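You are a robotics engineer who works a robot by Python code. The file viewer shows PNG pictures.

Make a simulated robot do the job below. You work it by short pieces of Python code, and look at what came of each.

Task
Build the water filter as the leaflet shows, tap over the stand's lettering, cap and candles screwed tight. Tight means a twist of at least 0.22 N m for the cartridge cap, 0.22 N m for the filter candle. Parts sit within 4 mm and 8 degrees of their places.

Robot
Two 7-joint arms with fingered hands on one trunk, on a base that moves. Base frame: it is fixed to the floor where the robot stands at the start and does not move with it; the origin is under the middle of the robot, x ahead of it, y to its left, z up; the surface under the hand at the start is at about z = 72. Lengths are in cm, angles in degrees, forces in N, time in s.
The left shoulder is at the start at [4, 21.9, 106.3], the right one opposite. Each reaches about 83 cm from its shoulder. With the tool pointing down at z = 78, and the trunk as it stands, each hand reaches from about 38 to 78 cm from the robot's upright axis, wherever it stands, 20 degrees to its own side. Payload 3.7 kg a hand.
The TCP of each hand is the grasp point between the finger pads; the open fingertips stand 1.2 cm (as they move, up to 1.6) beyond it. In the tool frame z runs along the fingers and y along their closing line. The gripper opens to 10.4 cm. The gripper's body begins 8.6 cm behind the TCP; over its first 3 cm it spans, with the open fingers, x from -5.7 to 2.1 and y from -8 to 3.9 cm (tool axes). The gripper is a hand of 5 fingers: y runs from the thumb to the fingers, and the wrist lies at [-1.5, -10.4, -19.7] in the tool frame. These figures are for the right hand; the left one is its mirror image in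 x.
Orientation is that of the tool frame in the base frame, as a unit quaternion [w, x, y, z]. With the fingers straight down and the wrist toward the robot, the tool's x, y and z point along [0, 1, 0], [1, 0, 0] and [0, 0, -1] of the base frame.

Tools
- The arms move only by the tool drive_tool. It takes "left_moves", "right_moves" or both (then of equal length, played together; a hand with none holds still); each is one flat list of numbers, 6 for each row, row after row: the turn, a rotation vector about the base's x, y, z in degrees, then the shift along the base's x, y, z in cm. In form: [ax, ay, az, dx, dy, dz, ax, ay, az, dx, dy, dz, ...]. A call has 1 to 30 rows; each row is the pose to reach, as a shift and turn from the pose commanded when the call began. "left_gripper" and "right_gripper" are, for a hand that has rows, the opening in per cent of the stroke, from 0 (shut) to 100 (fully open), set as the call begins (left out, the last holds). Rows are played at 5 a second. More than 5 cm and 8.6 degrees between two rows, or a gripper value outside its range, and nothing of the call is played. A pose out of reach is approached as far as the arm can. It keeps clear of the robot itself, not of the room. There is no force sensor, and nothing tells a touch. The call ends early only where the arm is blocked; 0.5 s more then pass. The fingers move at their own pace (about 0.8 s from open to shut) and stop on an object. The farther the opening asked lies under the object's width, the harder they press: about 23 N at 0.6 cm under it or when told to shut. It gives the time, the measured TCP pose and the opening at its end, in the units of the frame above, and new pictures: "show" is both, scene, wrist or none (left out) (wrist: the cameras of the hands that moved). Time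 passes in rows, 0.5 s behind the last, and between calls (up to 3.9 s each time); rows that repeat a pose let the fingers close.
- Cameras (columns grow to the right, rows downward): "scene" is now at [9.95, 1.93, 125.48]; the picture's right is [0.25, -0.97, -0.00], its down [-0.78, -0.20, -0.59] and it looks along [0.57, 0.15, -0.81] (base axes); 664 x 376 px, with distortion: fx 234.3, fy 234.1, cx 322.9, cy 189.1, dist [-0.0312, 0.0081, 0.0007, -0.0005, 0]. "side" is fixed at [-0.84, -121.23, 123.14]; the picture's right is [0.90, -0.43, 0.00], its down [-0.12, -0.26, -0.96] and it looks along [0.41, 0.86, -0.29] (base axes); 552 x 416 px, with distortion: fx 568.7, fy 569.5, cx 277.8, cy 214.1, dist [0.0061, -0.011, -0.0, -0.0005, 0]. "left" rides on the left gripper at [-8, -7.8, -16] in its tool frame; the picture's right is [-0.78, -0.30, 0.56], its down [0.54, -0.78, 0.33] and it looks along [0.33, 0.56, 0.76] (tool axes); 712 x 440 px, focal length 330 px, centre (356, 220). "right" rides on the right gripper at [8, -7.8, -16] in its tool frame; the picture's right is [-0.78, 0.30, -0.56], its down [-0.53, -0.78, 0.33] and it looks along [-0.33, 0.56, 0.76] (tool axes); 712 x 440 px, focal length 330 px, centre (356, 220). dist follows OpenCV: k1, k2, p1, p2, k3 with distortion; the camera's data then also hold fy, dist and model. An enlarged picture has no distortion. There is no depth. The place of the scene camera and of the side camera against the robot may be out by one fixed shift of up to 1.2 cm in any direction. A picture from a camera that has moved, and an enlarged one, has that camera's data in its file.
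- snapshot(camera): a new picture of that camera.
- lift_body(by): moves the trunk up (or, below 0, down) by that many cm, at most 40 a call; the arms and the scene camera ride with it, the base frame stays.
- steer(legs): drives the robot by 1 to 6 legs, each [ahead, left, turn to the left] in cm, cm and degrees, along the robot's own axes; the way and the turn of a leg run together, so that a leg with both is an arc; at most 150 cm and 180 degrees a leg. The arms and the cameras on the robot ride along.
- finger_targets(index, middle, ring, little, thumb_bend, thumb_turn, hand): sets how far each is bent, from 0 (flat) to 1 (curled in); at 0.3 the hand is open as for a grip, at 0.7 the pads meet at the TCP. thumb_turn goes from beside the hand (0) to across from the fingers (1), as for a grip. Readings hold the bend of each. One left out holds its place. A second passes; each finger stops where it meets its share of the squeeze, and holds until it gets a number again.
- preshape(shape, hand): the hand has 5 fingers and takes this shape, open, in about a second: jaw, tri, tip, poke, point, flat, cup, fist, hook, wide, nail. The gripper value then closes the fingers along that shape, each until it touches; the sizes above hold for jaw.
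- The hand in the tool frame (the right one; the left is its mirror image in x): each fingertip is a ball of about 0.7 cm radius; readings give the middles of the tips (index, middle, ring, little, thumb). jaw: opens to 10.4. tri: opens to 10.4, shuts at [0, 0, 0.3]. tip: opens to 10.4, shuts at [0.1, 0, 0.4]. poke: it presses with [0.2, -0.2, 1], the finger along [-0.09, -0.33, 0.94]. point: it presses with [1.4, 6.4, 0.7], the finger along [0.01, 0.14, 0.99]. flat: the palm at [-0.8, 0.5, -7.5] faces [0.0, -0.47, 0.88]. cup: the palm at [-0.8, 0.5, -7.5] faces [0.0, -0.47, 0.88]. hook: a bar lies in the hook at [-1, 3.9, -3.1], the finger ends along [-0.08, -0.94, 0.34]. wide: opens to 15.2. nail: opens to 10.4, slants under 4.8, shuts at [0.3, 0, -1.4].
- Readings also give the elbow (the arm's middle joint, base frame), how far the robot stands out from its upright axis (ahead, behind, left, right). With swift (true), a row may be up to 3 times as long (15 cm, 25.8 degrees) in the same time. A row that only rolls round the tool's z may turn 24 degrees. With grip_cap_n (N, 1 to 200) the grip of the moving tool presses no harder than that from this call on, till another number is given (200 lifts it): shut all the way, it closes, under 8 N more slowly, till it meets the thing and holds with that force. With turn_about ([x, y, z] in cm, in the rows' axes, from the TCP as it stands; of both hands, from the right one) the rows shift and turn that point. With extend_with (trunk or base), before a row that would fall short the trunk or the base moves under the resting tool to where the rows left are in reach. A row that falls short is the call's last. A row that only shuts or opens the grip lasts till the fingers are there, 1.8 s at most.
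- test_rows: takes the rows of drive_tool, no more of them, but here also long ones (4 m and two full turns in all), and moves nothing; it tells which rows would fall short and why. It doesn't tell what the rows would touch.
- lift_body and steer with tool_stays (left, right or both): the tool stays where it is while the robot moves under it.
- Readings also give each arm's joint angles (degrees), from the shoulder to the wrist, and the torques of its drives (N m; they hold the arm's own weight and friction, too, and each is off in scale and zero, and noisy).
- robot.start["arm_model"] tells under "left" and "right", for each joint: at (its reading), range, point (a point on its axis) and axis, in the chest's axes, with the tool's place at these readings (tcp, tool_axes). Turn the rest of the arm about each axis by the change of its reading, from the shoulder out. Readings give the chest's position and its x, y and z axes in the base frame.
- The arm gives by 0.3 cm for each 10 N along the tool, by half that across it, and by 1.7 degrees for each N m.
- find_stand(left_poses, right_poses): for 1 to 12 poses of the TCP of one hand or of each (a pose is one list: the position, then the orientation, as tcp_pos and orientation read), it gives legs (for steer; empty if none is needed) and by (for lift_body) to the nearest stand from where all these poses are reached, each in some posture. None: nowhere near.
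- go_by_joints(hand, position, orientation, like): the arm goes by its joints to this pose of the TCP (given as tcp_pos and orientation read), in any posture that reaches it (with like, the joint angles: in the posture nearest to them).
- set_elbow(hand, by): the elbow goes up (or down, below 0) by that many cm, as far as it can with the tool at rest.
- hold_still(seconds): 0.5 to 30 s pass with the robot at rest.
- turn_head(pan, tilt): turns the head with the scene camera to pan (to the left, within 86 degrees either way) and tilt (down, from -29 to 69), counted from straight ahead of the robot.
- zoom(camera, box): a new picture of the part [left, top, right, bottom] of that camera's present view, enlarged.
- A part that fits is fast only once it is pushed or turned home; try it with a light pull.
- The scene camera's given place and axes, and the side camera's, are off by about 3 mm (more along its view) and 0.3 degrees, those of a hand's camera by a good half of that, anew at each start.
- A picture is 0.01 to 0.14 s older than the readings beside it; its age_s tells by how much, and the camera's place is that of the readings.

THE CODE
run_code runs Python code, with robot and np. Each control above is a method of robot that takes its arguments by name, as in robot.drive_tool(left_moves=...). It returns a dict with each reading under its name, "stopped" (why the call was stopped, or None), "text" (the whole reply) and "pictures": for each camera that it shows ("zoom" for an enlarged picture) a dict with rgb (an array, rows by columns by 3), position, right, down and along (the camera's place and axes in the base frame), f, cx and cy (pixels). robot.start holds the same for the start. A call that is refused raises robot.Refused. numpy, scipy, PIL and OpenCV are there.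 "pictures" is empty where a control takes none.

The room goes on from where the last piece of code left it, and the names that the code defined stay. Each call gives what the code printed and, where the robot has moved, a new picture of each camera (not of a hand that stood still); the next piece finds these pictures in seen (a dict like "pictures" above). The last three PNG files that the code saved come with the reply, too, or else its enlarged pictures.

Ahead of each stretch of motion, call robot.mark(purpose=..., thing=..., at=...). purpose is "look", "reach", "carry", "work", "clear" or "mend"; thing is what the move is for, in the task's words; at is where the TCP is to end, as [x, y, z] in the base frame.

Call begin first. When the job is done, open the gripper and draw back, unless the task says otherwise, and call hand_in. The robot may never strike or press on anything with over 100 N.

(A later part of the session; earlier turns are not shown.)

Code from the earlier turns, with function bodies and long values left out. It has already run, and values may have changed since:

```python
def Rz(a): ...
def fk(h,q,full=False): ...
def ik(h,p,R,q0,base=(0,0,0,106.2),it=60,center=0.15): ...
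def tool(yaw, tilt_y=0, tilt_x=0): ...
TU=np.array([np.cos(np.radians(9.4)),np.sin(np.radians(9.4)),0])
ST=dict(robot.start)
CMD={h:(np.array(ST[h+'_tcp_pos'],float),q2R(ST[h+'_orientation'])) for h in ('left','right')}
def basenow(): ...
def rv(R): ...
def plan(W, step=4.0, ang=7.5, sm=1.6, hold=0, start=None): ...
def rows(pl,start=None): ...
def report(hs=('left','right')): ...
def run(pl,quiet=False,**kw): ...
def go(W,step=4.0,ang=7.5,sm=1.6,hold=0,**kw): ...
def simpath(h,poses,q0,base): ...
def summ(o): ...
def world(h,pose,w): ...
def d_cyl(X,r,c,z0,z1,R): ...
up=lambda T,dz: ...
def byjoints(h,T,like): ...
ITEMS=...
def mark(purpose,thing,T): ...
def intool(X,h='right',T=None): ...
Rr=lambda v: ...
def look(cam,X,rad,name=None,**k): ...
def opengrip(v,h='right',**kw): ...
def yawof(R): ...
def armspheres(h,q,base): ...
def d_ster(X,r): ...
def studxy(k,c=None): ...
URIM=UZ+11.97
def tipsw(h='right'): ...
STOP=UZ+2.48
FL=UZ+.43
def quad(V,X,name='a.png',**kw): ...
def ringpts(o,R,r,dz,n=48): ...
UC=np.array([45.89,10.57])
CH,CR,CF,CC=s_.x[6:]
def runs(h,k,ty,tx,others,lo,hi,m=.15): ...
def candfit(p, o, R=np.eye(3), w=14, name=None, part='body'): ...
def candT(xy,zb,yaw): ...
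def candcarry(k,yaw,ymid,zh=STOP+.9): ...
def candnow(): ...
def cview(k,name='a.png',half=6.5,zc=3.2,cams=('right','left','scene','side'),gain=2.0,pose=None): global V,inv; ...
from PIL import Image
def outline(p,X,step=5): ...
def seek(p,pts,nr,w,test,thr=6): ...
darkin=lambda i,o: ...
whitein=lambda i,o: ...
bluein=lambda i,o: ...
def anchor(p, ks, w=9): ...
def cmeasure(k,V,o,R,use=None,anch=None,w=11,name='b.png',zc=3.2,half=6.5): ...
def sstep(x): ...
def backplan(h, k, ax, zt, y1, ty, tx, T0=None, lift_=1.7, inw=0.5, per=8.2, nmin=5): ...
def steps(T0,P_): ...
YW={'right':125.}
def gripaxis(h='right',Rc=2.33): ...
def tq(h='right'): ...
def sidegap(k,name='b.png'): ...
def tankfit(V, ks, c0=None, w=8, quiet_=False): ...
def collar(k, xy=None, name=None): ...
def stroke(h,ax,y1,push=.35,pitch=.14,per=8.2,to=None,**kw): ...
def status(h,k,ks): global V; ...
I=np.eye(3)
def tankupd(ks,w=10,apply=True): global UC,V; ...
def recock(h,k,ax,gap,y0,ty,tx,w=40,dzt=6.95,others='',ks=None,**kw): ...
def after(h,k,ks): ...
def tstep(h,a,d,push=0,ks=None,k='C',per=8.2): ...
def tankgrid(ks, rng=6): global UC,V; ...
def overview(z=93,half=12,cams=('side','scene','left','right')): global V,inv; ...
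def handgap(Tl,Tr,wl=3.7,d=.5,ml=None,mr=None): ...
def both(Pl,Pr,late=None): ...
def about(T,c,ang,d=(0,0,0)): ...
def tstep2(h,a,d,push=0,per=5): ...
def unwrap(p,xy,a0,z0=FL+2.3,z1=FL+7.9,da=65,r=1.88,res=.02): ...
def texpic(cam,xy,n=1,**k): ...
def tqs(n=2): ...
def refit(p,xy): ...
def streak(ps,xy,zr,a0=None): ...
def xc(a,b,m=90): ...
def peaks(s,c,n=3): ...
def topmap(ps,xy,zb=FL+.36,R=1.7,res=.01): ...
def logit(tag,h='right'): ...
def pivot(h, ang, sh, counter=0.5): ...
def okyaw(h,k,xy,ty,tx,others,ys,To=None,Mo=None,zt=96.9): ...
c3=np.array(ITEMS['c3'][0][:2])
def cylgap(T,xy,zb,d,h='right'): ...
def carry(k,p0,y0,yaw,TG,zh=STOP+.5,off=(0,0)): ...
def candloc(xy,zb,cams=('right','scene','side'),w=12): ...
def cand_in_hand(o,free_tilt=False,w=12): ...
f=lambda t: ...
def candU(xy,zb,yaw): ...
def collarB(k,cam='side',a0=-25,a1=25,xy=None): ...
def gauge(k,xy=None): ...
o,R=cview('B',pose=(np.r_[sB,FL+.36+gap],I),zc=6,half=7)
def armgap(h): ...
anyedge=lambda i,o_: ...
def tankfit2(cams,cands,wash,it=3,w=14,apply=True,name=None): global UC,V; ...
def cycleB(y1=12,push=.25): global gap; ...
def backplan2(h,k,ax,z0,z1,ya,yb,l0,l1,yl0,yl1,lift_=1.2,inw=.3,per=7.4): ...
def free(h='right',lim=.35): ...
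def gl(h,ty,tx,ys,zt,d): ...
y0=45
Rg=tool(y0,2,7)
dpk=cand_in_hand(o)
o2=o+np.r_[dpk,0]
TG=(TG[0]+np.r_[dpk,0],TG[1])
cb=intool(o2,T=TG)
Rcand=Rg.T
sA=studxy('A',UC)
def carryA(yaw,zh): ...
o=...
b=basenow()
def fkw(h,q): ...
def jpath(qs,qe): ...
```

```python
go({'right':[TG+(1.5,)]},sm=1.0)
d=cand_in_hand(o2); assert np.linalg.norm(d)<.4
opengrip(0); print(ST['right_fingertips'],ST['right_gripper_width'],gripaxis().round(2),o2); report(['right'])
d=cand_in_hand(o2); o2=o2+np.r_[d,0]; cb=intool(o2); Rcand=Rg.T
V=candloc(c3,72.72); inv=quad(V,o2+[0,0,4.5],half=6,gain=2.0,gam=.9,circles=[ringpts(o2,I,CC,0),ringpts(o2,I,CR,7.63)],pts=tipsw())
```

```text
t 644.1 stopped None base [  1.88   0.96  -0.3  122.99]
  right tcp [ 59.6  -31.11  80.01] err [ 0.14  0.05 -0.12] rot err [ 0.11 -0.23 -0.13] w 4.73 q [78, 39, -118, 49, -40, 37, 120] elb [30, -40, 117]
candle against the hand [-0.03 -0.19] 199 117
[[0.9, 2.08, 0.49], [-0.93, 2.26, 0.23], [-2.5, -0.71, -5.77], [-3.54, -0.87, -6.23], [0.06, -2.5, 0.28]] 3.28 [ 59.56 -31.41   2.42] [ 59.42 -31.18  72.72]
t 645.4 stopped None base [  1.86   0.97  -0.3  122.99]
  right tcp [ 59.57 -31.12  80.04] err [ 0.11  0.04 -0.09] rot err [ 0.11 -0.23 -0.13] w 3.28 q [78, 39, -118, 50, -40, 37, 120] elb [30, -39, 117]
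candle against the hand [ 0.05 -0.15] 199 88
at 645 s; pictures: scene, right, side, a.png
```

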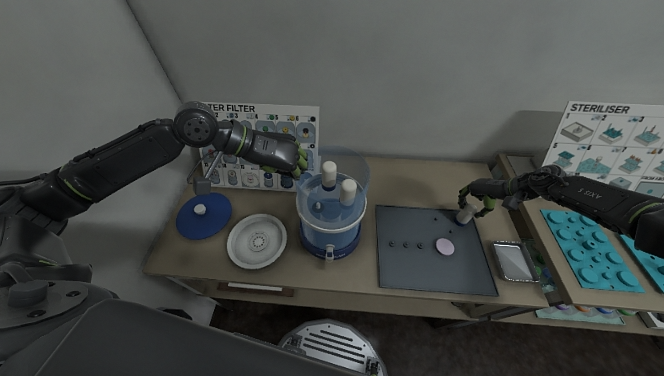

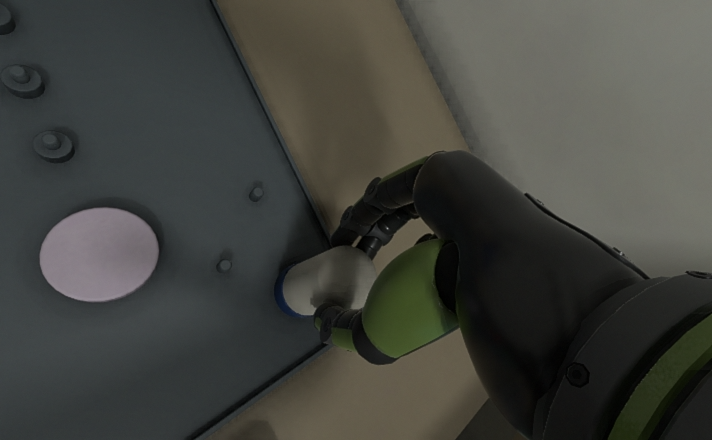

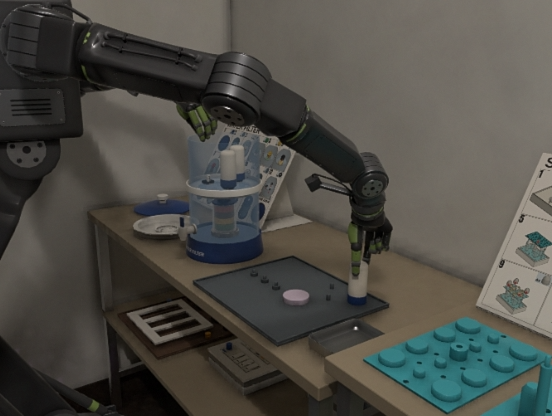

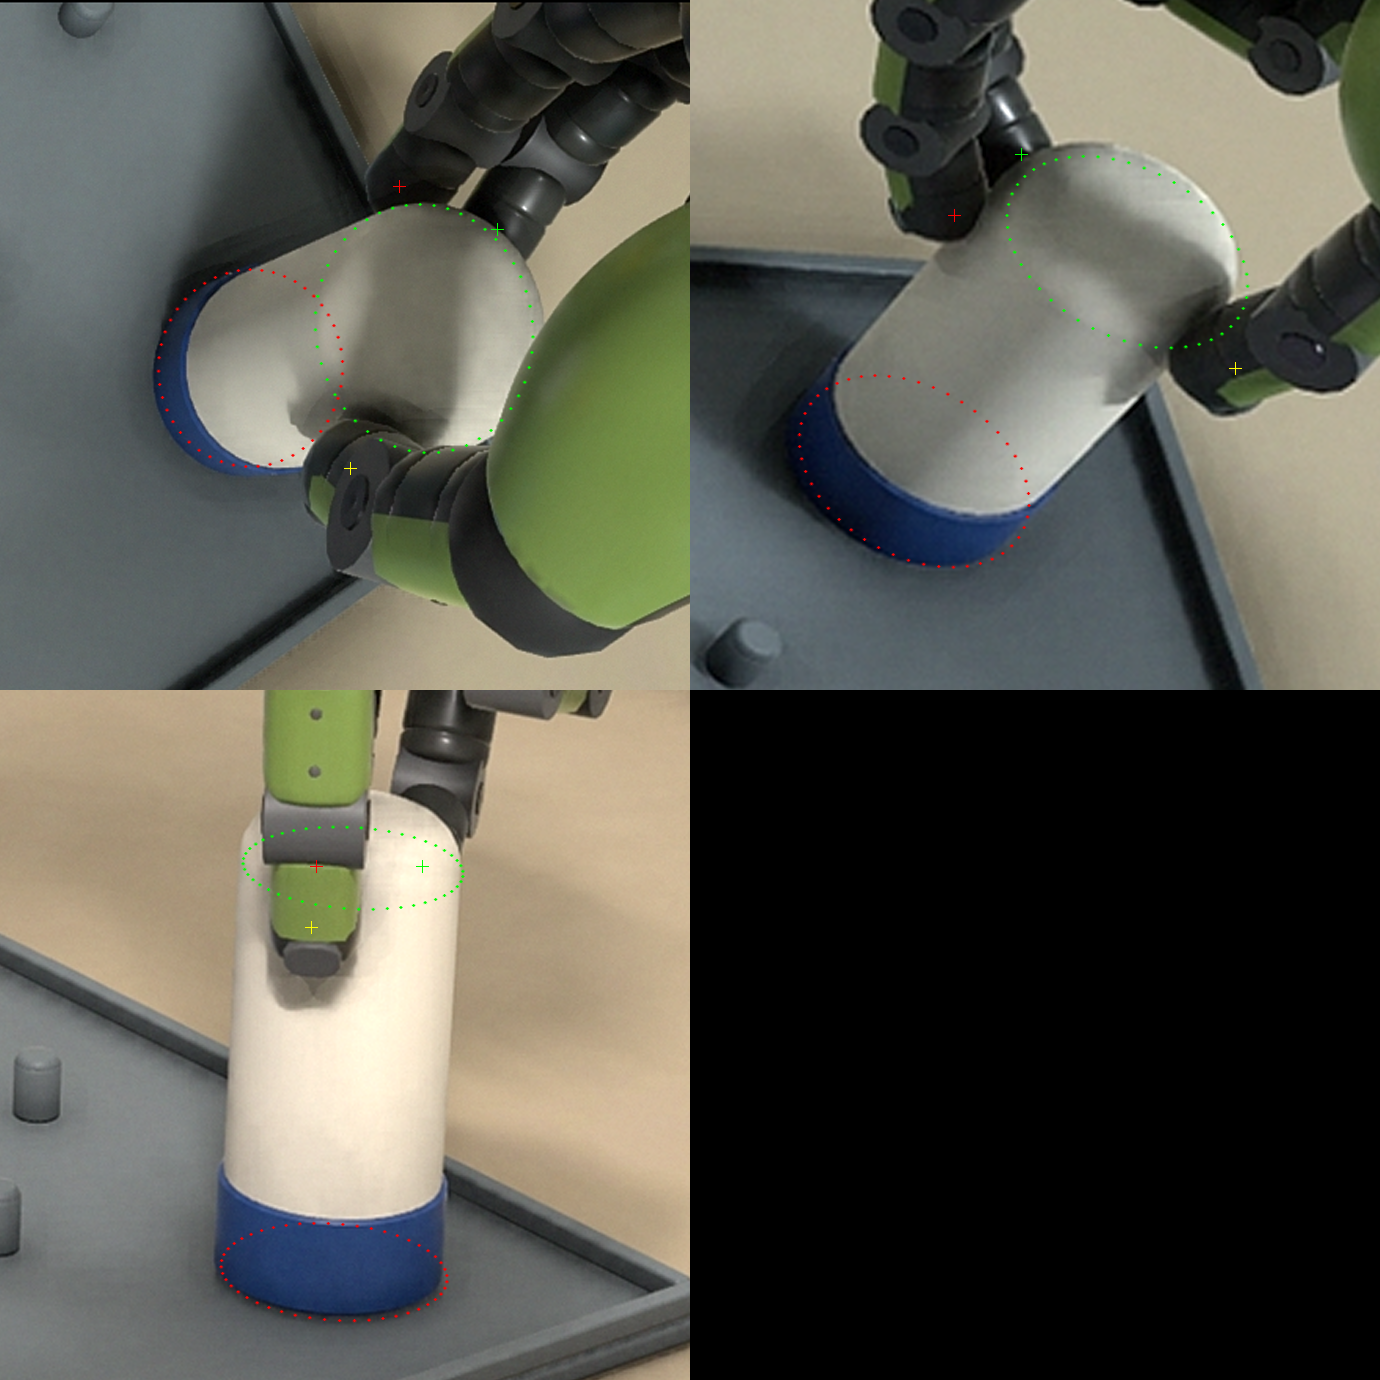

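```python
ITEMS.pop('c3'); TG=CMD['right']; TLp=(np.array([44.7,31,105.3]),tool(-92,12))
Ts=(np.array([58,-28,92.]),tool(45,-8,-12))
Pr=plan({'right':[up(TG,2.0)+(1.3,),Ts]},step=4.0)['right']
Pl=plan({'left':[up(CMD['left'],.4)+(.5,),up(CMD['left'],3.6)+(2.5,),TLp]},step=4.0)['left']
mark('carry','filter candle',candT(sA,90.4,48))
run(both(Pl,Pr),left_gripper=34)
qs=np.array(ST['right_joint angles']); Te=(np.array([53,-16,105.]),tool(47,-6,-8)); qe,e,m,el=ik('right',*Te,[80,42,-95,90,65,-25,10],basenow(),it=100,center=0.)
s_=jpath(qs,qe); print(qs.round(),qe.round(),s_); assert float(s_.split()[3])>8 and float(s_.split()[1])>10
byjoints('right',Te,qe); print(ST['right_fingertips'])
tankfit2(('side','scene','left'),{'C':0,'B':0},'A',w=9); sA=studxy('A',UC)
o,R=candnow(); V={c:look(c,o+[0,0,4],7) for c in ('right','scene','side')}
om,Rm=cmeasure('A',V,o,R,anch={'right':'','scene':'','side':''},name='a.png')
```

```text
t 647.9 stopped None base [  1.84   0.98  -0.3  122.99]
  left tcp [ 44.91  31.13 105.37] err [0.21 0.13 0.07] rot err [-0.07 -0.29  0.38] w 3.52 q [49, 69, -35, 103, 109, -82, -67] elb [16, 52, 116]
  right tcp [ 57.89 -27.77  91.81] err [-0.11  0.23 -0.19] rot err [ 0.06 -0.01 -0.27] w 2.87 q [95, 58, -124, 88, -50, 14, 128] elb [24, -47, 123]
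[  95.   58. -124.   88.  -50.   14.  128.] [ 94.  58. -95. 110.  81. -44.   6.] tank 15.7 wall 14.7 ster 25.2 zmin 85.2 tilt 43 off line 10.8
Traceback (most recent call last):
  File "code250", line 9, in <module>
    byjoints('right',Te,qe); print(ST['right_fingertips'])
    ~~~~~~~~^^^^^^^^^^^^^^^
  File "code27", line 3, in byjoints
    r=robot.go_by_joints(hand=h,position=[float(x) for x in T[0]],orientation=[float(x) for x in quat(T[1])],like=[float(x) for x in like]); upd(r); CMD[h]=(T[0].copy(),T[1].copy()); report([h]); return r
Refused: it found no way there; nothing moved
at 648 s; pictures: scene, right, left, side
```

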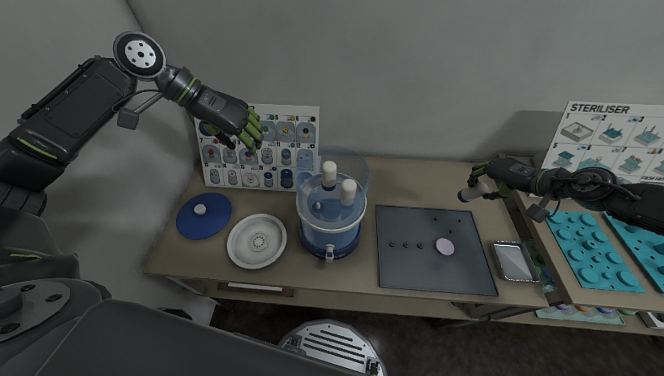

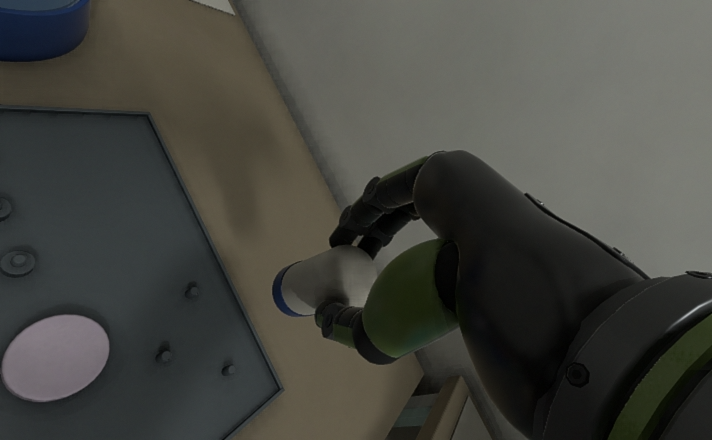

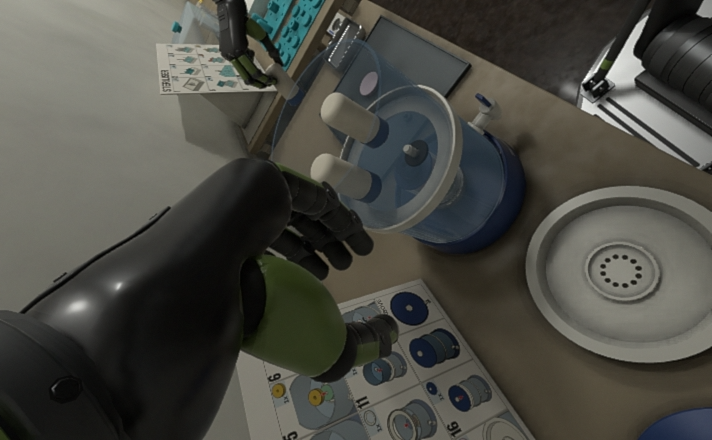

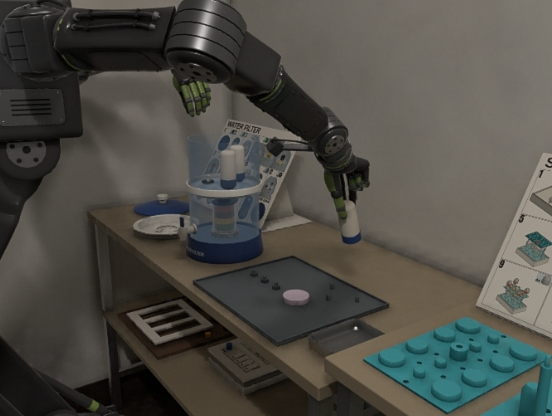

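```python
b=basenow(); qs=np.array(ST['right_joint angles']); R0=fkw('right',qs)[1]
def jinfo(qs,qe):
    Rs,Re=fkw('right',qs)[1],fkw('right',qe)[1]; m=0; z=999
    for t in np.linspace(0,1,11):
        T=fkw('right',qs*(1-t)+qe*t); m=max(m,np.linalg.norm(rv(T[1]@(Rr(rv(Re@Rs.T)*t)@Rs).T))); z=min(z,T[0][2])
    return 'dev %.0f tcp zmin %.1f'%(m,z)
for pe in ((57,-26,94),(56,-23,98),(54,-19,102)):
    for le in ((-8,-12),(-12,-20),(-6,-25)):
        Te=(np.array(pe,float),tool(46,*le))
        for q0 in ([95,58,-120,92,90,-15,-10],[80,60,-100,95,40,-15,40]):
            qe,e,m,el=ik('right',*Te,q0,b,it=100,center=0.); print(pe,le,qe.round().astype(int).tolist(),jpath(qs,qe),jinfo(qs,qe))
Image.new('RGB',(8,8)).save('n.png')
```

```text
(57, -26, 94) (-8, -12) [91, 61, -114, 93, 108, -19, -34] tank 24.6 wall 18.1 ster 22.4 zmin 85.2 tilt 36 off line 6.2 dev 16 tcp zmin 92.1
(57, -26, 94) (-8, -12) [111, 52, -145, 93, -8, 8, 95] tank 24.5 wall 23.5 ster 25.2 zmin 85.2 tilt 22 off line 1.0 dev 2 tcp zmin 92.1
(57, -26, 94) (-12, -20) [80, 65, -104, 95, 115, -12, -48] tank 24.7 wall 19.0 ster 24.0 zmin 85.2 tilt 37 off line 4.7 dev 13 tcp zmin 92.1
(57, -26, 94) (-12, -20) [108, 56, -144, 95, 55, 9, 25] tank 23.8 wall 23.5 ster 25.2 zmin 85.2 tilt 30 off line 2.0 dev 5 tcp zmin 92.1
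(57, -26, 94) (-6, -25) [64, 66, -85, 91, 134, -19, -68] tank 25.3 wall 18.0 ster 22.2 zmin 85.2 tilt 38 off line 5.4 dev 15 tcp zmin 92.1
(57, -26, 94) (-6, -25) [106, 56, -145, 91, 49, 19, 36] tank 24.0 wall 23.5 ster 25.2 zmin 85.0 tilt 33 off line 2.4 dev 6 tcp zmin 91.9
(56, -23, 98) (-8, -12) [100, 61, -118, 100, 95, -21, -15] tank 21.7 wall 17.9 ster 25.2 zmin 85.2 tilt 37 off line 6.5 dev 17 tcp zmin 92.1
(56, -23, 98) (-8, -12) [110, 57, -133, 100, 104, -14, -19] tank 21.7 wall 19.0 ster 25.2 zmin 85.2 tilt 34 off line 5.5 dev 13 tcp zmin 92.1
(56, -23, 98) (-12, -20) [98, 64, -119, 103, 90, -10, -17] tank 21.6 wall 19.9 ster 25.2 zmin 85.2 tilt 37 off line 4.3 dev 11 tcp zmin 92.1
(56, -23, 98) (-12, -20) [114, 58, -142, 103, 66, 2, 16] tank 21.6 wall 22.6 ster 25.2 zmin 85.2 tilt 32 off line 2.8 dev 6 tcp zmin 92.1
(56, -23, 98) (-6, -25) [80, 67, -99, 99, 121, -14, -49] tank 22.2 wall 18.9 ster 25.2 zmin 85.2 tilt 38 off line 4.9 dev 13 tcp zmin 92.1
(56, -23, 98) (-6, -25) [113, 58, -145, 99, 50, 12, 36] tank 22.0 wall 23.5 ster 25.2 zmin 85.2 tilt 33 off line 1.9 dev 5 tcp zmin 92.1
(54, -19, 102) (-8, -12) [108, 60, -120, 109, 81, -24, 5] tank 17.9 wall 17.9 ster 25.2 zmin 85.2 tilt 38 off line 7.4 dev 18 tcp zmin 92.1
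(54, -19, 102) (-8, -12) [113, 58, -128, 109, 82, -21, 7] tank 17.9 wall 18.5 ster 25.2 zmin 85.2 tilt 37 off line 6.9 dev 16 tcp zmin 92.1
(54, -19, 102) (-12, -20) [102, 64, -117, 112, 64, -17, 14] tank 17.9 wall 19.7 ster 25.2 zmin 85.2 tilt 39 off line 5.3 dev 13 tcp zmin 92.1
(54, -19, 102) (-12, -20) [106, 64, -121, 112, 62, -15, 17] tank 17.9 wall 20.1 ster 25.2 zmin 85.2 tilt 38 off line 5.1 dev 12 tcp zmin 92.1
(54, -19, 102) (-6, -25) [100, 66, -117, 110, 89, -10, -8] tank 18.1 wall 20.4 ster 25.2 zmin 85.2 tilt 38 off line 4.5 dev 11 tcp zmin 92.1
(54, -19, 102) (-6, -25) [117, 60, -140, 110, 72, 1, 16] tank 18.1 wall 22.9 ster 25.2 zmin 85.2 tilt 35 off line 3.1 dev 7 tcp zmin 92.1
at 648 s; pictures: n.png
```

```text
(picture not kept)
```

```python
Te=(np.array([54,-19,102.]),tool(46,-12,-20))
try:
    byjoints('right',Te,[102,64,-117,112,64,-17,14]); print(ST['right_fingertips'])
except robot.Refused as e: print('refused',e)
Image.new('RGB',(8,8)).save('n.png')
```

```text
refused it found no way there; nothing moved
at 648 s; pictures: scene, side, n.png
```

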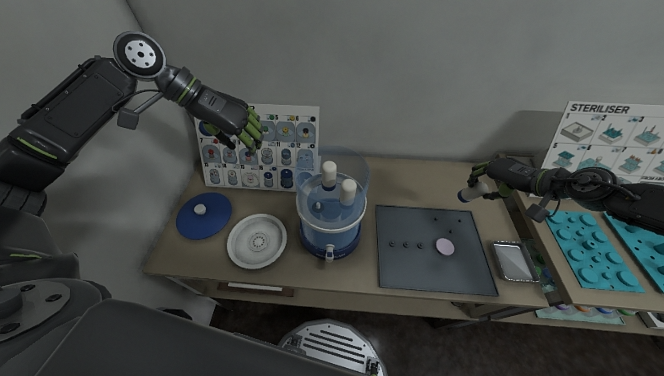

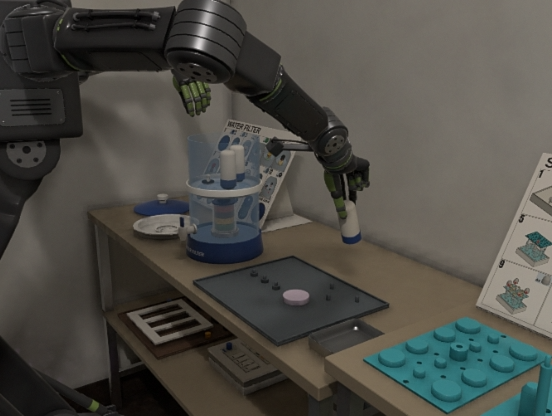

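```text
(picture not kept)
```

```python
tankfit2(('side','scene','left'),{'C':0,'B':0},'A',w=9); sA=studxy('A',UC)
tail=[candT(sA,96,48),candT(sA,90.4,48),candT(sA,90.4,20),candT(sA,90.4,-10)]
opts={'direct':[(np.array([54,-17,106.]),tool(46,-4,-4)),candT(o2[:2]*.3+sA*.7,103,47),candT(sA,103,48)],
'lean20':[(np.array([54,-19,103.]),tool(46,-12,-20)),(np.array([50,-6,110.]),tool(46,-8,-10)),candT(sA,103,48)],
'lean12':[(np.array([54,-19,103.]),tool(46,-16,-12)),(np.array([50,-6,110.]),tool(46,-10,-5)),candT(sA,103,48)],
'yaw30':[(np.array([54,-19,103.]),tool(32,-12,-15)),(np.array([50,-6,110.]),tool(38,-6,-5)),candT(sA,103,48)]}
for k,W in opts.items():
    pl=plan({'right':W+tail[:1]},step=4.0)['right']; L=pl+tail[1:]
    r=robot.test_rows(**rows({'right':L})); print(k,len(pl),r['text'][:330].replace('\n',' | '))
    o=simpath('right',L,ST['right_joint angles'],basenow()); print('   ',summ(o),[ (int(x[0][4]),int(x[0][5])) for x in o])
print([k for k in r])
Image.new('RGB',(8,8)).save('n.png')
```

```text
tank [46.31 10.48] B 21.7 step [-0.2  -0.04 -0.13] inl 496/1092 {'A': [42.92, 13.12], 'B': [50.31, 12.07], 'C': [45.68, 6.22]}
direct 17 right hand would fall short: row 9, 10, 11, 12, 13, 14, 15, 16, 17, 18, 19, 20 (row 9: joint 6, 7 at its end (1 is at the shoulder); short by 2.3 cm and 2.0 degrees; another posture of the arm reaches the last pose; with extend_with the robot looks for a place from which the rows are in reach) | right fingertips at the last pose, 
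    err 0.90 margin 0 elbow 89..104 v -51..-12 z>124 [(-58, 15), (-71, 18), (-84, 28), (-78, 24), (-67, 20), (-58, 19), (-51, 20), (-44, 21), (-36, 21), (-27, 22), (-18, 21), (-8, 20), (4, 20), (15, 20), (20, 17), (17, 12), (15, 10), (-4, 3), (76, -46), (70, -79)]
lean20 17 right hand would fall short: row 11, 12, 13, 14, 15, 16, 17, 18, 19, 20 (row 11: joint 6, 7 at its end (1 is at the shoulder); short by 2.0 cm and 2.0 degrees; another posture of the arm reaches the last pose; with extend_with the robot looks for a place from which the rows are in reach) | right fingertips at the last pose, as now
    err 3.14 margin 0 elbow 89..111 v -51..-12 z>123 [(-57, 14), (-66, 11), (-54, 1), (-84, 2), (-81, 4), (-74, 6), (-66, 8), (-57, 10), (-48, 11), (-38, 12), (-29, 11), (-15, 7), (8, 12), (18, 18), (20, 17), (17, 12), (15, 10), (-4, 3), (76, -46), (70, -79)]
lean12 17 right hand would fall short: row 10, 11, 12, 13, 14, 15, 16, 17, 18, 19, 20 (row 10: joint 6, 7 at its end (1 is at the shoulder); short by 0.9 cm and 1.0 degrees; another posture of the arm reaches the last pose; with extend_with the robot looks for a place from which the rows are in reach) | right fingertips at the last pose, as
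    err 3.30 margin 0 elbow 90..108 v -51..-12 z>124 [(-58, 14), (-66, 7), (-81, 5), (-79, 7), (-75, 10), (-67, 12), (-59, 13), (-50, 14), (-41, 14), (-32, 14), (-25, 12), (-14, 11), (4, 14), (17, 19), (20, 17), (17, 12), (15, 10), (-4, 3), (76, -46), (70, -79)]
yaw30 17 right hand would fall short: row 9, 10, 11, 12, 13, 14, 15, 16, 17, 18, 19, 20 (row 9: joint 6, 7 at its end (1 is at the shoulder); short by 0.7 cm and 1.0 degrees; another posture of the arm reaches the last pose; with extend_with the robot looks for a place from which the rows are in reach) | right fingertips at the last pose, 
    err 5.12 margin 0 elbow 90..106 v -50..-12 z>124 [(-57, 12), (-82, 2), (-78, 5), (-74, 7), (-69, 10), (-62, 12), (-54, 15), (-46, 17), (-38, 17), (-31, 17), (-23, 15), (-14, 13), (3, 14), (17, 19), (20, 17), (17, 12), (15, 10), (-4, 3), (76, -46), (70, -79)]
['stopped', 'text', 'right hand would fall short', 'right fingertips at the last pose, as now bent (base frame)', 'pictures']
at 648 s; pictures: scene, side, n.png
```

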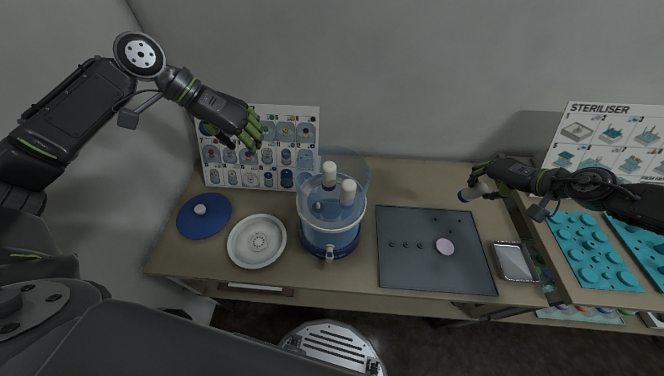

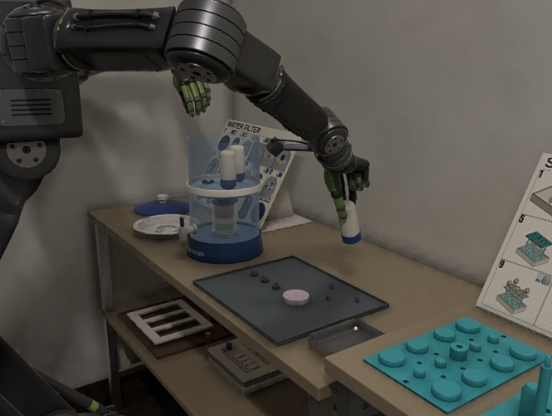

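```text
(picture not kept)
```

```python
good=[]
for l1 in ((0,-18),(0,-25),(6,-22),(-5,-28),(0,-32),(8,-30)):
    for l2 in ((-10,-20),(-4,-14),(0,-22)):
        W=[(np.array([56.5,-25,96.]),tool(46,*l1)),(np.array([53,-15,106.]),tool(46,*l2)),(np.array([49,-3,110.5]),tool(47,l2[0]/3,l2[1]/4)),candT(sA,103,48)]
        pl=plan({'right':W+tail[:1]},step=4.0)['right']; L=pl+tail[1:]
        r=robot.test_rows(**rows({'right':L})); ok='every row is in reach' in r['text']
        o=simpath('right',L,ST['right_joint angles'],basenow())
        print(l1,l2,len(pl),ok,r['text'][28:110] if not ok else '','| mine',summ(o)[:20],o[len(pl)-1][0][4:].round())
        if ok: good.append((l1,l2))
Image.new('RGB',(8,8)).save('n.png')
```

```text
(0, -18) (-10, -20) 17 False  row 11, 12, 13, 14, 15, 16, 17, 18, 19, 20 (row 11: joint 6, 7 at its end (1 is a | mine err 2.21 margin 0 el [ 15.  11. 156.]
(0, -18) (-4, -14) 17 False  row 10, 11, 12, 13, 14, 15, 16, 17, 18, 19, 20 (row 10: joint 6, 7 at its end (1  | mine err 1.35 margin 0 el [ 15.  11. 156.]
(0, -18) (0, -22) 17 False  row 10, 11, 12, 13, 14, 15, 16, 17, 18, 19, 20 (row 10: joint 6, 7 at its end (1  | mine err 1.19 margin 0 el [ 15.  11. 156.]
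(0, -25) (-10, -20) 17 True  | mine err 3.08 margin 0 el [ 15.  11. 156.]
(0, -25) (-4, -14) 17 False  row 10, 11, 12, 13, 14, 15, 16, 17, 18, 19, 20 (row 10: joint 6, 7 at its end (1  | mine err 1.33 margin 0 el [ 15.  11. 156.]
(0, -25) (0, -22) 17 False  row 11, 12, 13, 14, 15, 16, 17, 18, 19, 20 (row 11: joint 6, 7 at its end (1 is a | mine err 2.25 margin 0 el [ 15.  11. 156.]
(6, -22) (-10, -20) 17 True  | mine err 2.18 margin 0 el [ 15.  11. 156.]
(6, -22) (-4, -14) 17 False  row 11, 12, 13, 14, 15, 16, 17, 18, 19, 20 (row 11: joint 6, 7 at its end (1 is a | mine err 1.34 margin 0 el [ 15.  11. 156.]
(6, -22) (0, -22) 17 False  row 11, 12, 13, 14, 15, 16, 17, 18, 19, 20 (row 11: joint 6, 7 at its end (1 is a | mine err 1.10 margin 0 el [ 15.  11. 156.]
(-5, -28) (-10, -20) 17 True  | mine err 2.20 margin 0 el [ 15.  11. 156.]
(-5, -28) (-4, -14) 17 False  row 11, 12, 13, 14, 15, 16, 17, 18, 19, 20 (row 11: joint 6, 7 at its end (1 is a | mine err 1.34 margin 0 el [ 16.  11. 156.]
(-5, -28) (0, -22) 17 False  row 11, 12, 13, 14, 15, 16, 17, 18, 19, 20 (row 11: joint 6, 7 at its end (1 is a | mine err 2.13 margin 0 el [ 15.  11. 156.]
(0, -32) (-10, -20) 18 True  | mine err 3.82 margin 0 el [ 15.  11. 156.]
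(0, -32) (-4, -14) 18 False  row 11, 12, 13, 14, 15, 16, 17, 18, 19, 20, 21 (row 11: joint 6, 7 at its end (1  | mine err 1.33 margin 0 el [ 16.  11. 156.]
(0, -32) (0, -22) 18 False  row 12, 13, 14, 15, 16, 17, 18, 19, 20, 21 (row 12: joint 6, 7 at its end (1 is a | mine err 2.07 margin 0 el [ 16.  11. 156.]
(8, -30) (-10, -20) 18 True  | mine err 3.87 margin 0 el [ 15.  11. 156.]
(8, -30) (-4, -14) 18 False  row 12, 13, 14, 15, 16, 17, 18, 19, 20, 21 (row 12: joint 6, 7 at its end (1 is a | mine err 1.34 margin 0 el [ 15.  11. 156.]
(8, -30) (0, -22) 18 False  row 12, 13, 14, 15, 16, 17, 18, 19, 20, 21 (row 12: joint 6, 7 at its end (1 is a | mine err 1.11 margin 0 el [ 15.  11. 156.]
at 648 s; pictures: scene, side, n.png
```

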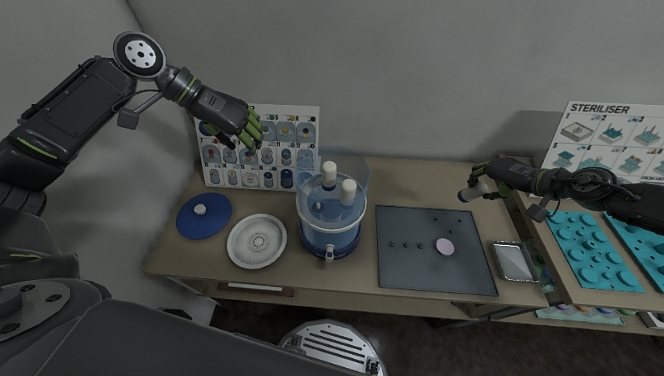

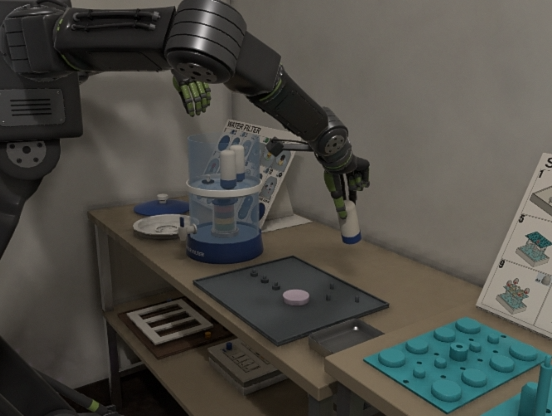

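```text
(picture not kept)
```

```python
l1,l2=(-2,-27),(-13,-21)
W=[(np.array([56.5,-25,96.]),tool(46,*l1)),(np.array([53,-15,106.]),tool(46,*l2)),(np.array([49,-3,110.8]),tool(47,l2[0]/3,l2[1]/4)),candT(sA,103.2,48),candT(sA,96.5,48)+(3.,)]
pl=plan({'right':W},step=4.0); r=robot.test_rows(**rows({'right':pl['right']+tail[1:]})); assert 'every row is in reach' in r['text']
g=[]
for T in pl['right']:
    X=np.array([T[0]+T[1]@(cb+Rcand[:,2]*z) for z in (0,2,4)]); rho=np.linalg.norm(X[:,:2]-UC[:2],axis=1); g.append(round(float(np.hypot(np.maximum(abs(rho-8.65)-2.12,0),np.maximum(0,X[:,2]-URIM)).min()),1))
print(g,min(handgap(CMD['left'],T) for T in pl['right']+tail))
run(pl); YW['right']=48; print(ST['right_fingertips'])
o,R=candnow(); X=np.r_[sA,96.]; V={c:look(c,X,8) for c in ('right','left','scene','side')}
inv=quad(V,X,half=8,gain=2.0,gam=.9,circles=[ringpts(o,R,CC,0),ringpts(o,R,CR,7.63),ringpts(o,R,CC,1.7),ringpts(np.r_[sA,FL+.36],I,1.6,0)])
om,Rm=cmeasure('A',V,o,R,anch={'right':'A','scene':'A','left':'A','side':'A'},name='b.png')
```

```text
[29.0, 27.1, 24.9, 22.6, 20.1, 17.7, 14.9, 11.5, 7.9, 4.7, 2.5, 2.3, 3.5, 5.1, 3.1, 2.2, 2.2, 2.2] 4.763666164691487
t 653.4 stopped None base [  1.84   1.22  -0.3  122.83]
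  right tcp [ 42.97  13.38 104.02] err [0.07 0.1  0.11] rot err [ 0.01 -0.17 -0.15] w 2.78 q [119, 2, -117, 99, 93, -39, 52] elb [33, -20, 137]
[[0.82, 1.88, 0.41], [-0.91, 2.09, 0.36], [-2.52, -0.54, -6.63], [-3.68, -0.55, -7.0], [-0.07, -2.37, 0.27]]
right anchor [ 3.1 -0.6] 27 inl [(59, 98), (5, 30)]
left anchor [ 2.3 -2.5] 41 inl [(79, 110), (15, 30)]
scene anchor [-1.4 -3.4] 40 inl [(50, 65), (20, 32)]
side anchor [ 0.3 -4.9] 30 inl [(44, 45), (14, 35)]
base - stud [-0.38 -0.17  4.81] axis lean deg [2.5 0.9] vs model [-0.38 -0.17 -0.11 -0.87  2.54]
at 653 s; pictures: scene, right, side, a.png, b.png
```

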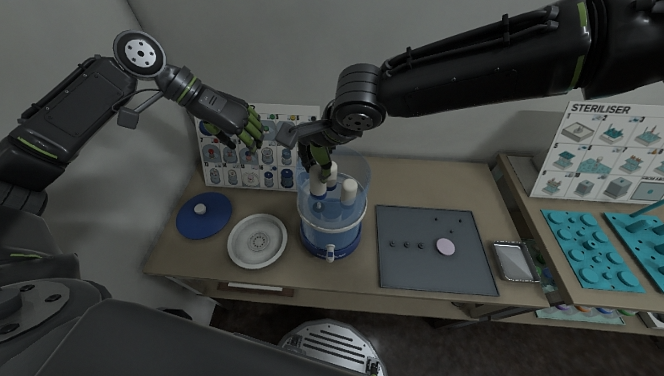

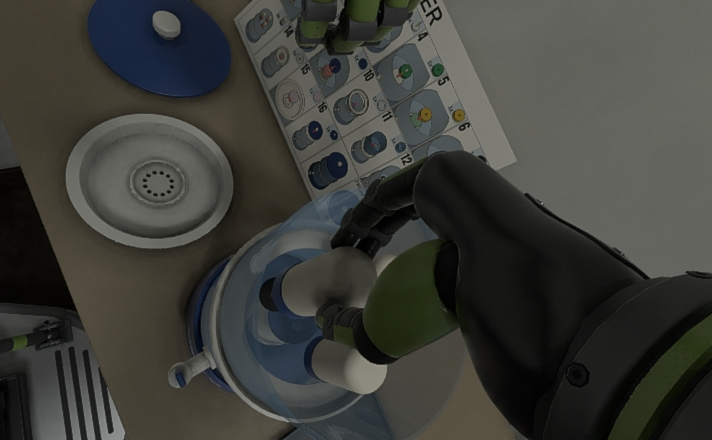

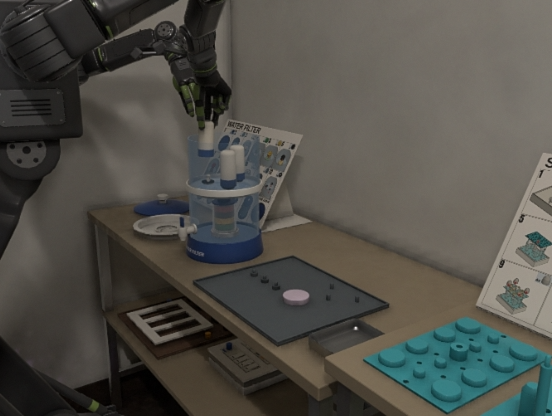

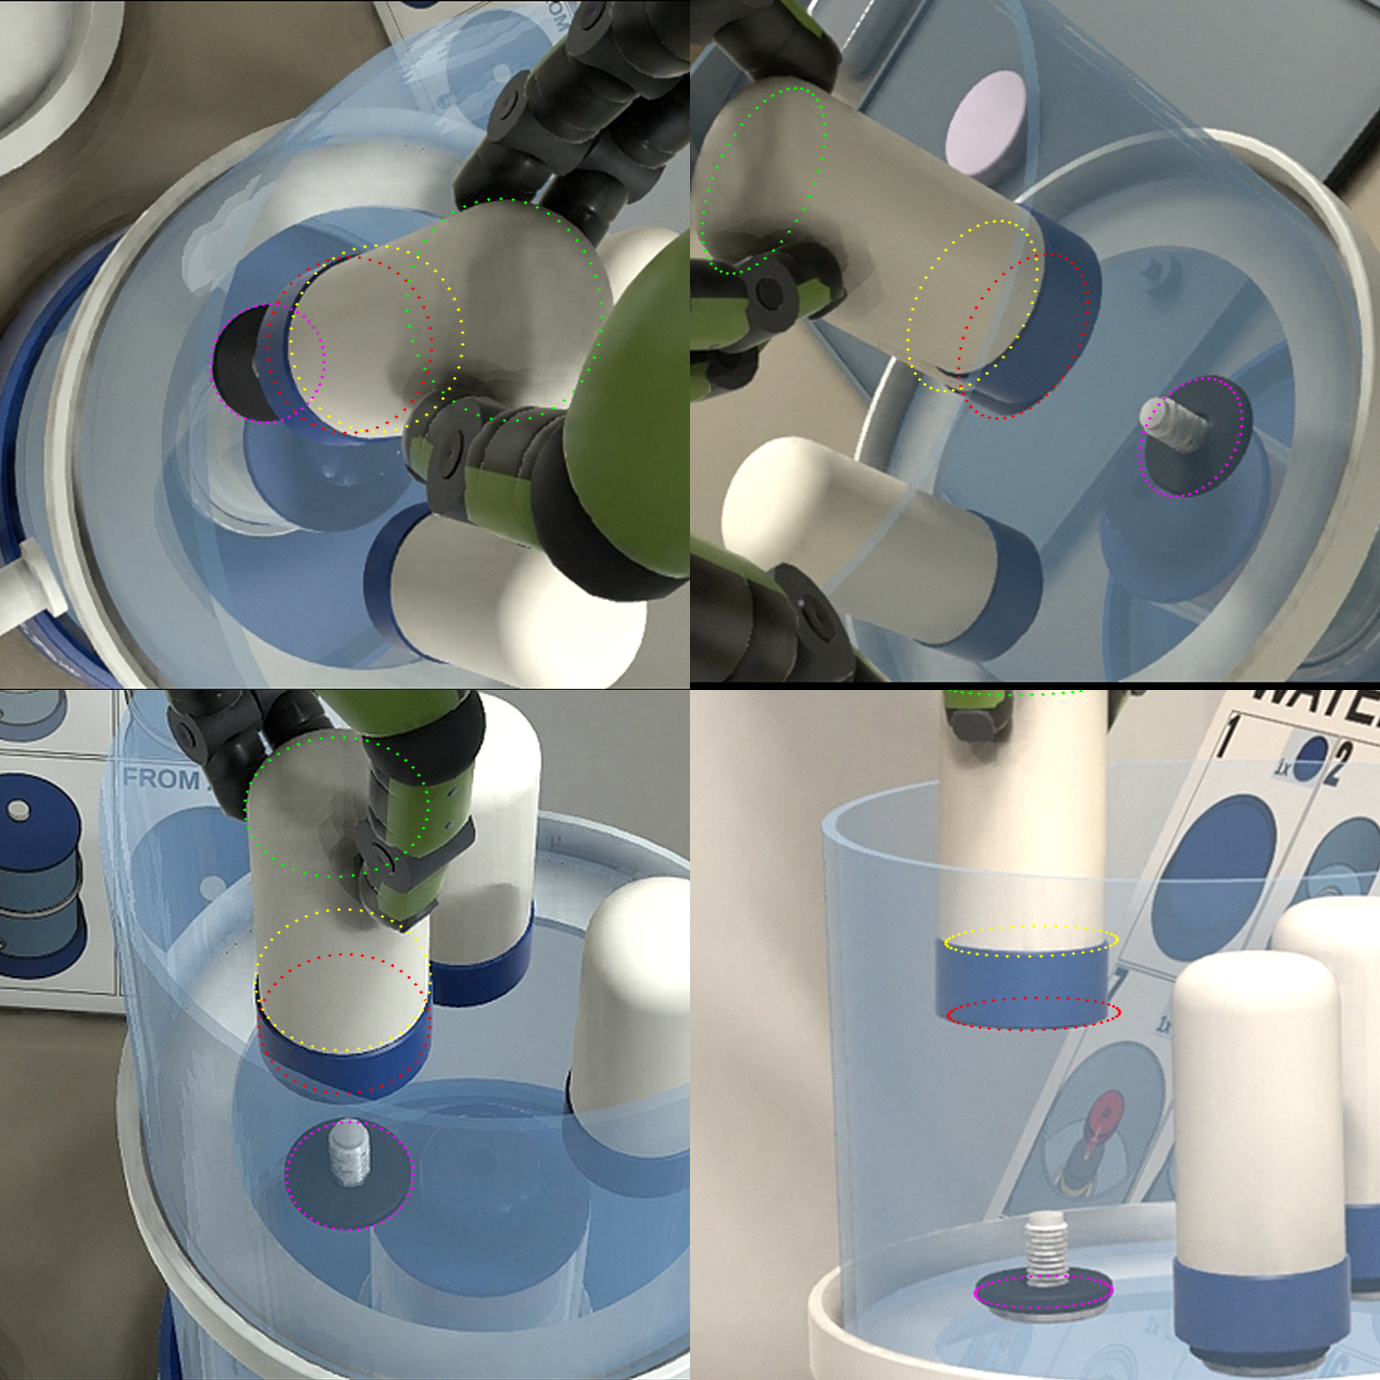

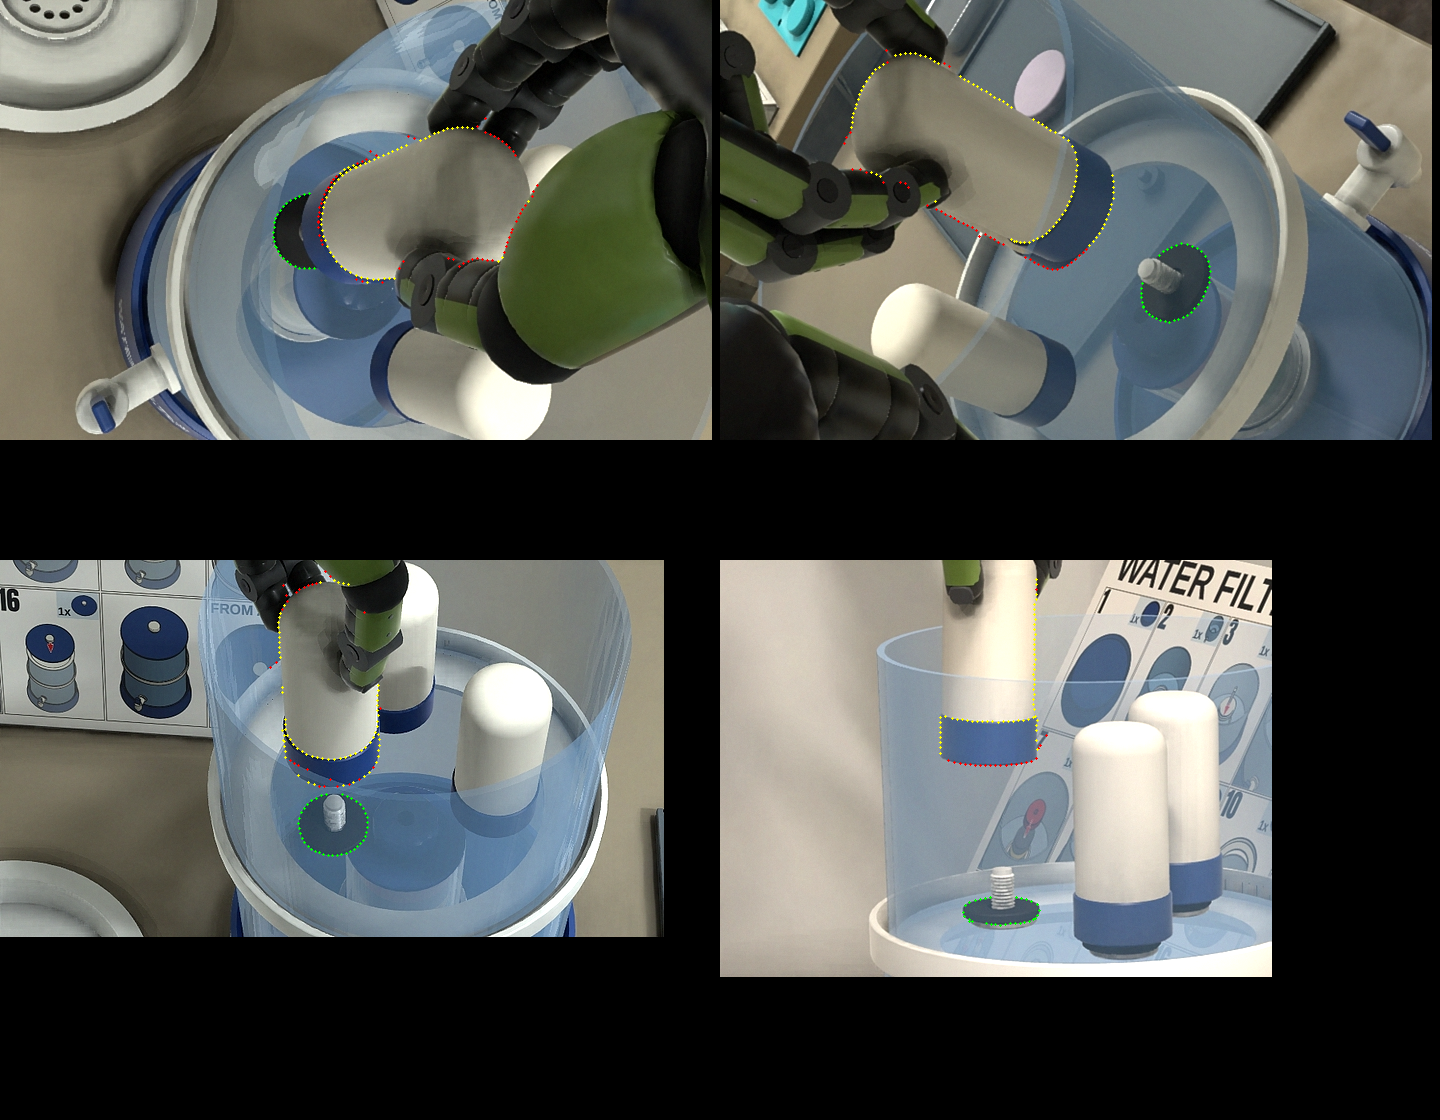

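```python
cb=intool(om); Rcand=CMD['right'][1].T@Rm
yaw=46
go({'right':[candU(sA,STOP+1.5,yaw)+(2.,),candU(sA,STOP+.45,yaw)+(.9,)]},step=3.0,sm=1.2); YW['right']=yaw
ANA={'right':'A','scene':'A','left':'A','side':'A'}
o,R=cview('A'); om,Rm=cmeasure('A',V,o,R,anch=ANA,name='b.png')
```

```text
t 655.5 stopped None base [  1.85   1.23  -0.3  122.82]
  right tcp [43.03 13.36 99.53] err [ 0.07  0.02 -0.03] rot err [-0.02 -0.12 -0.29] w 2.78 q [111, 2, -116, 101, 74, -42, 65] elb [35, -21, 133]
right anchor [ 4.  -1.3] 25 inl [(72, 110), (14, 37)]
left anchor [ 2.6 -3.9] 37 inl [(70, 91), (23, 37)]
scene anchor [-1.7 -3.9] 26 inl [(36, 48), (17, 21)]
side anchor [ 0.5 -4.9] 29 inl [(46, 63), (18, 37)]
base - stud [-0.01 -0.02  0.44] axis lean deg [0.2 0.1] vs model [-0.01 -0.02 -0.01 -0.09  0.23]
at 655 s; pictures: scene, right, side, a.png, b.png
```

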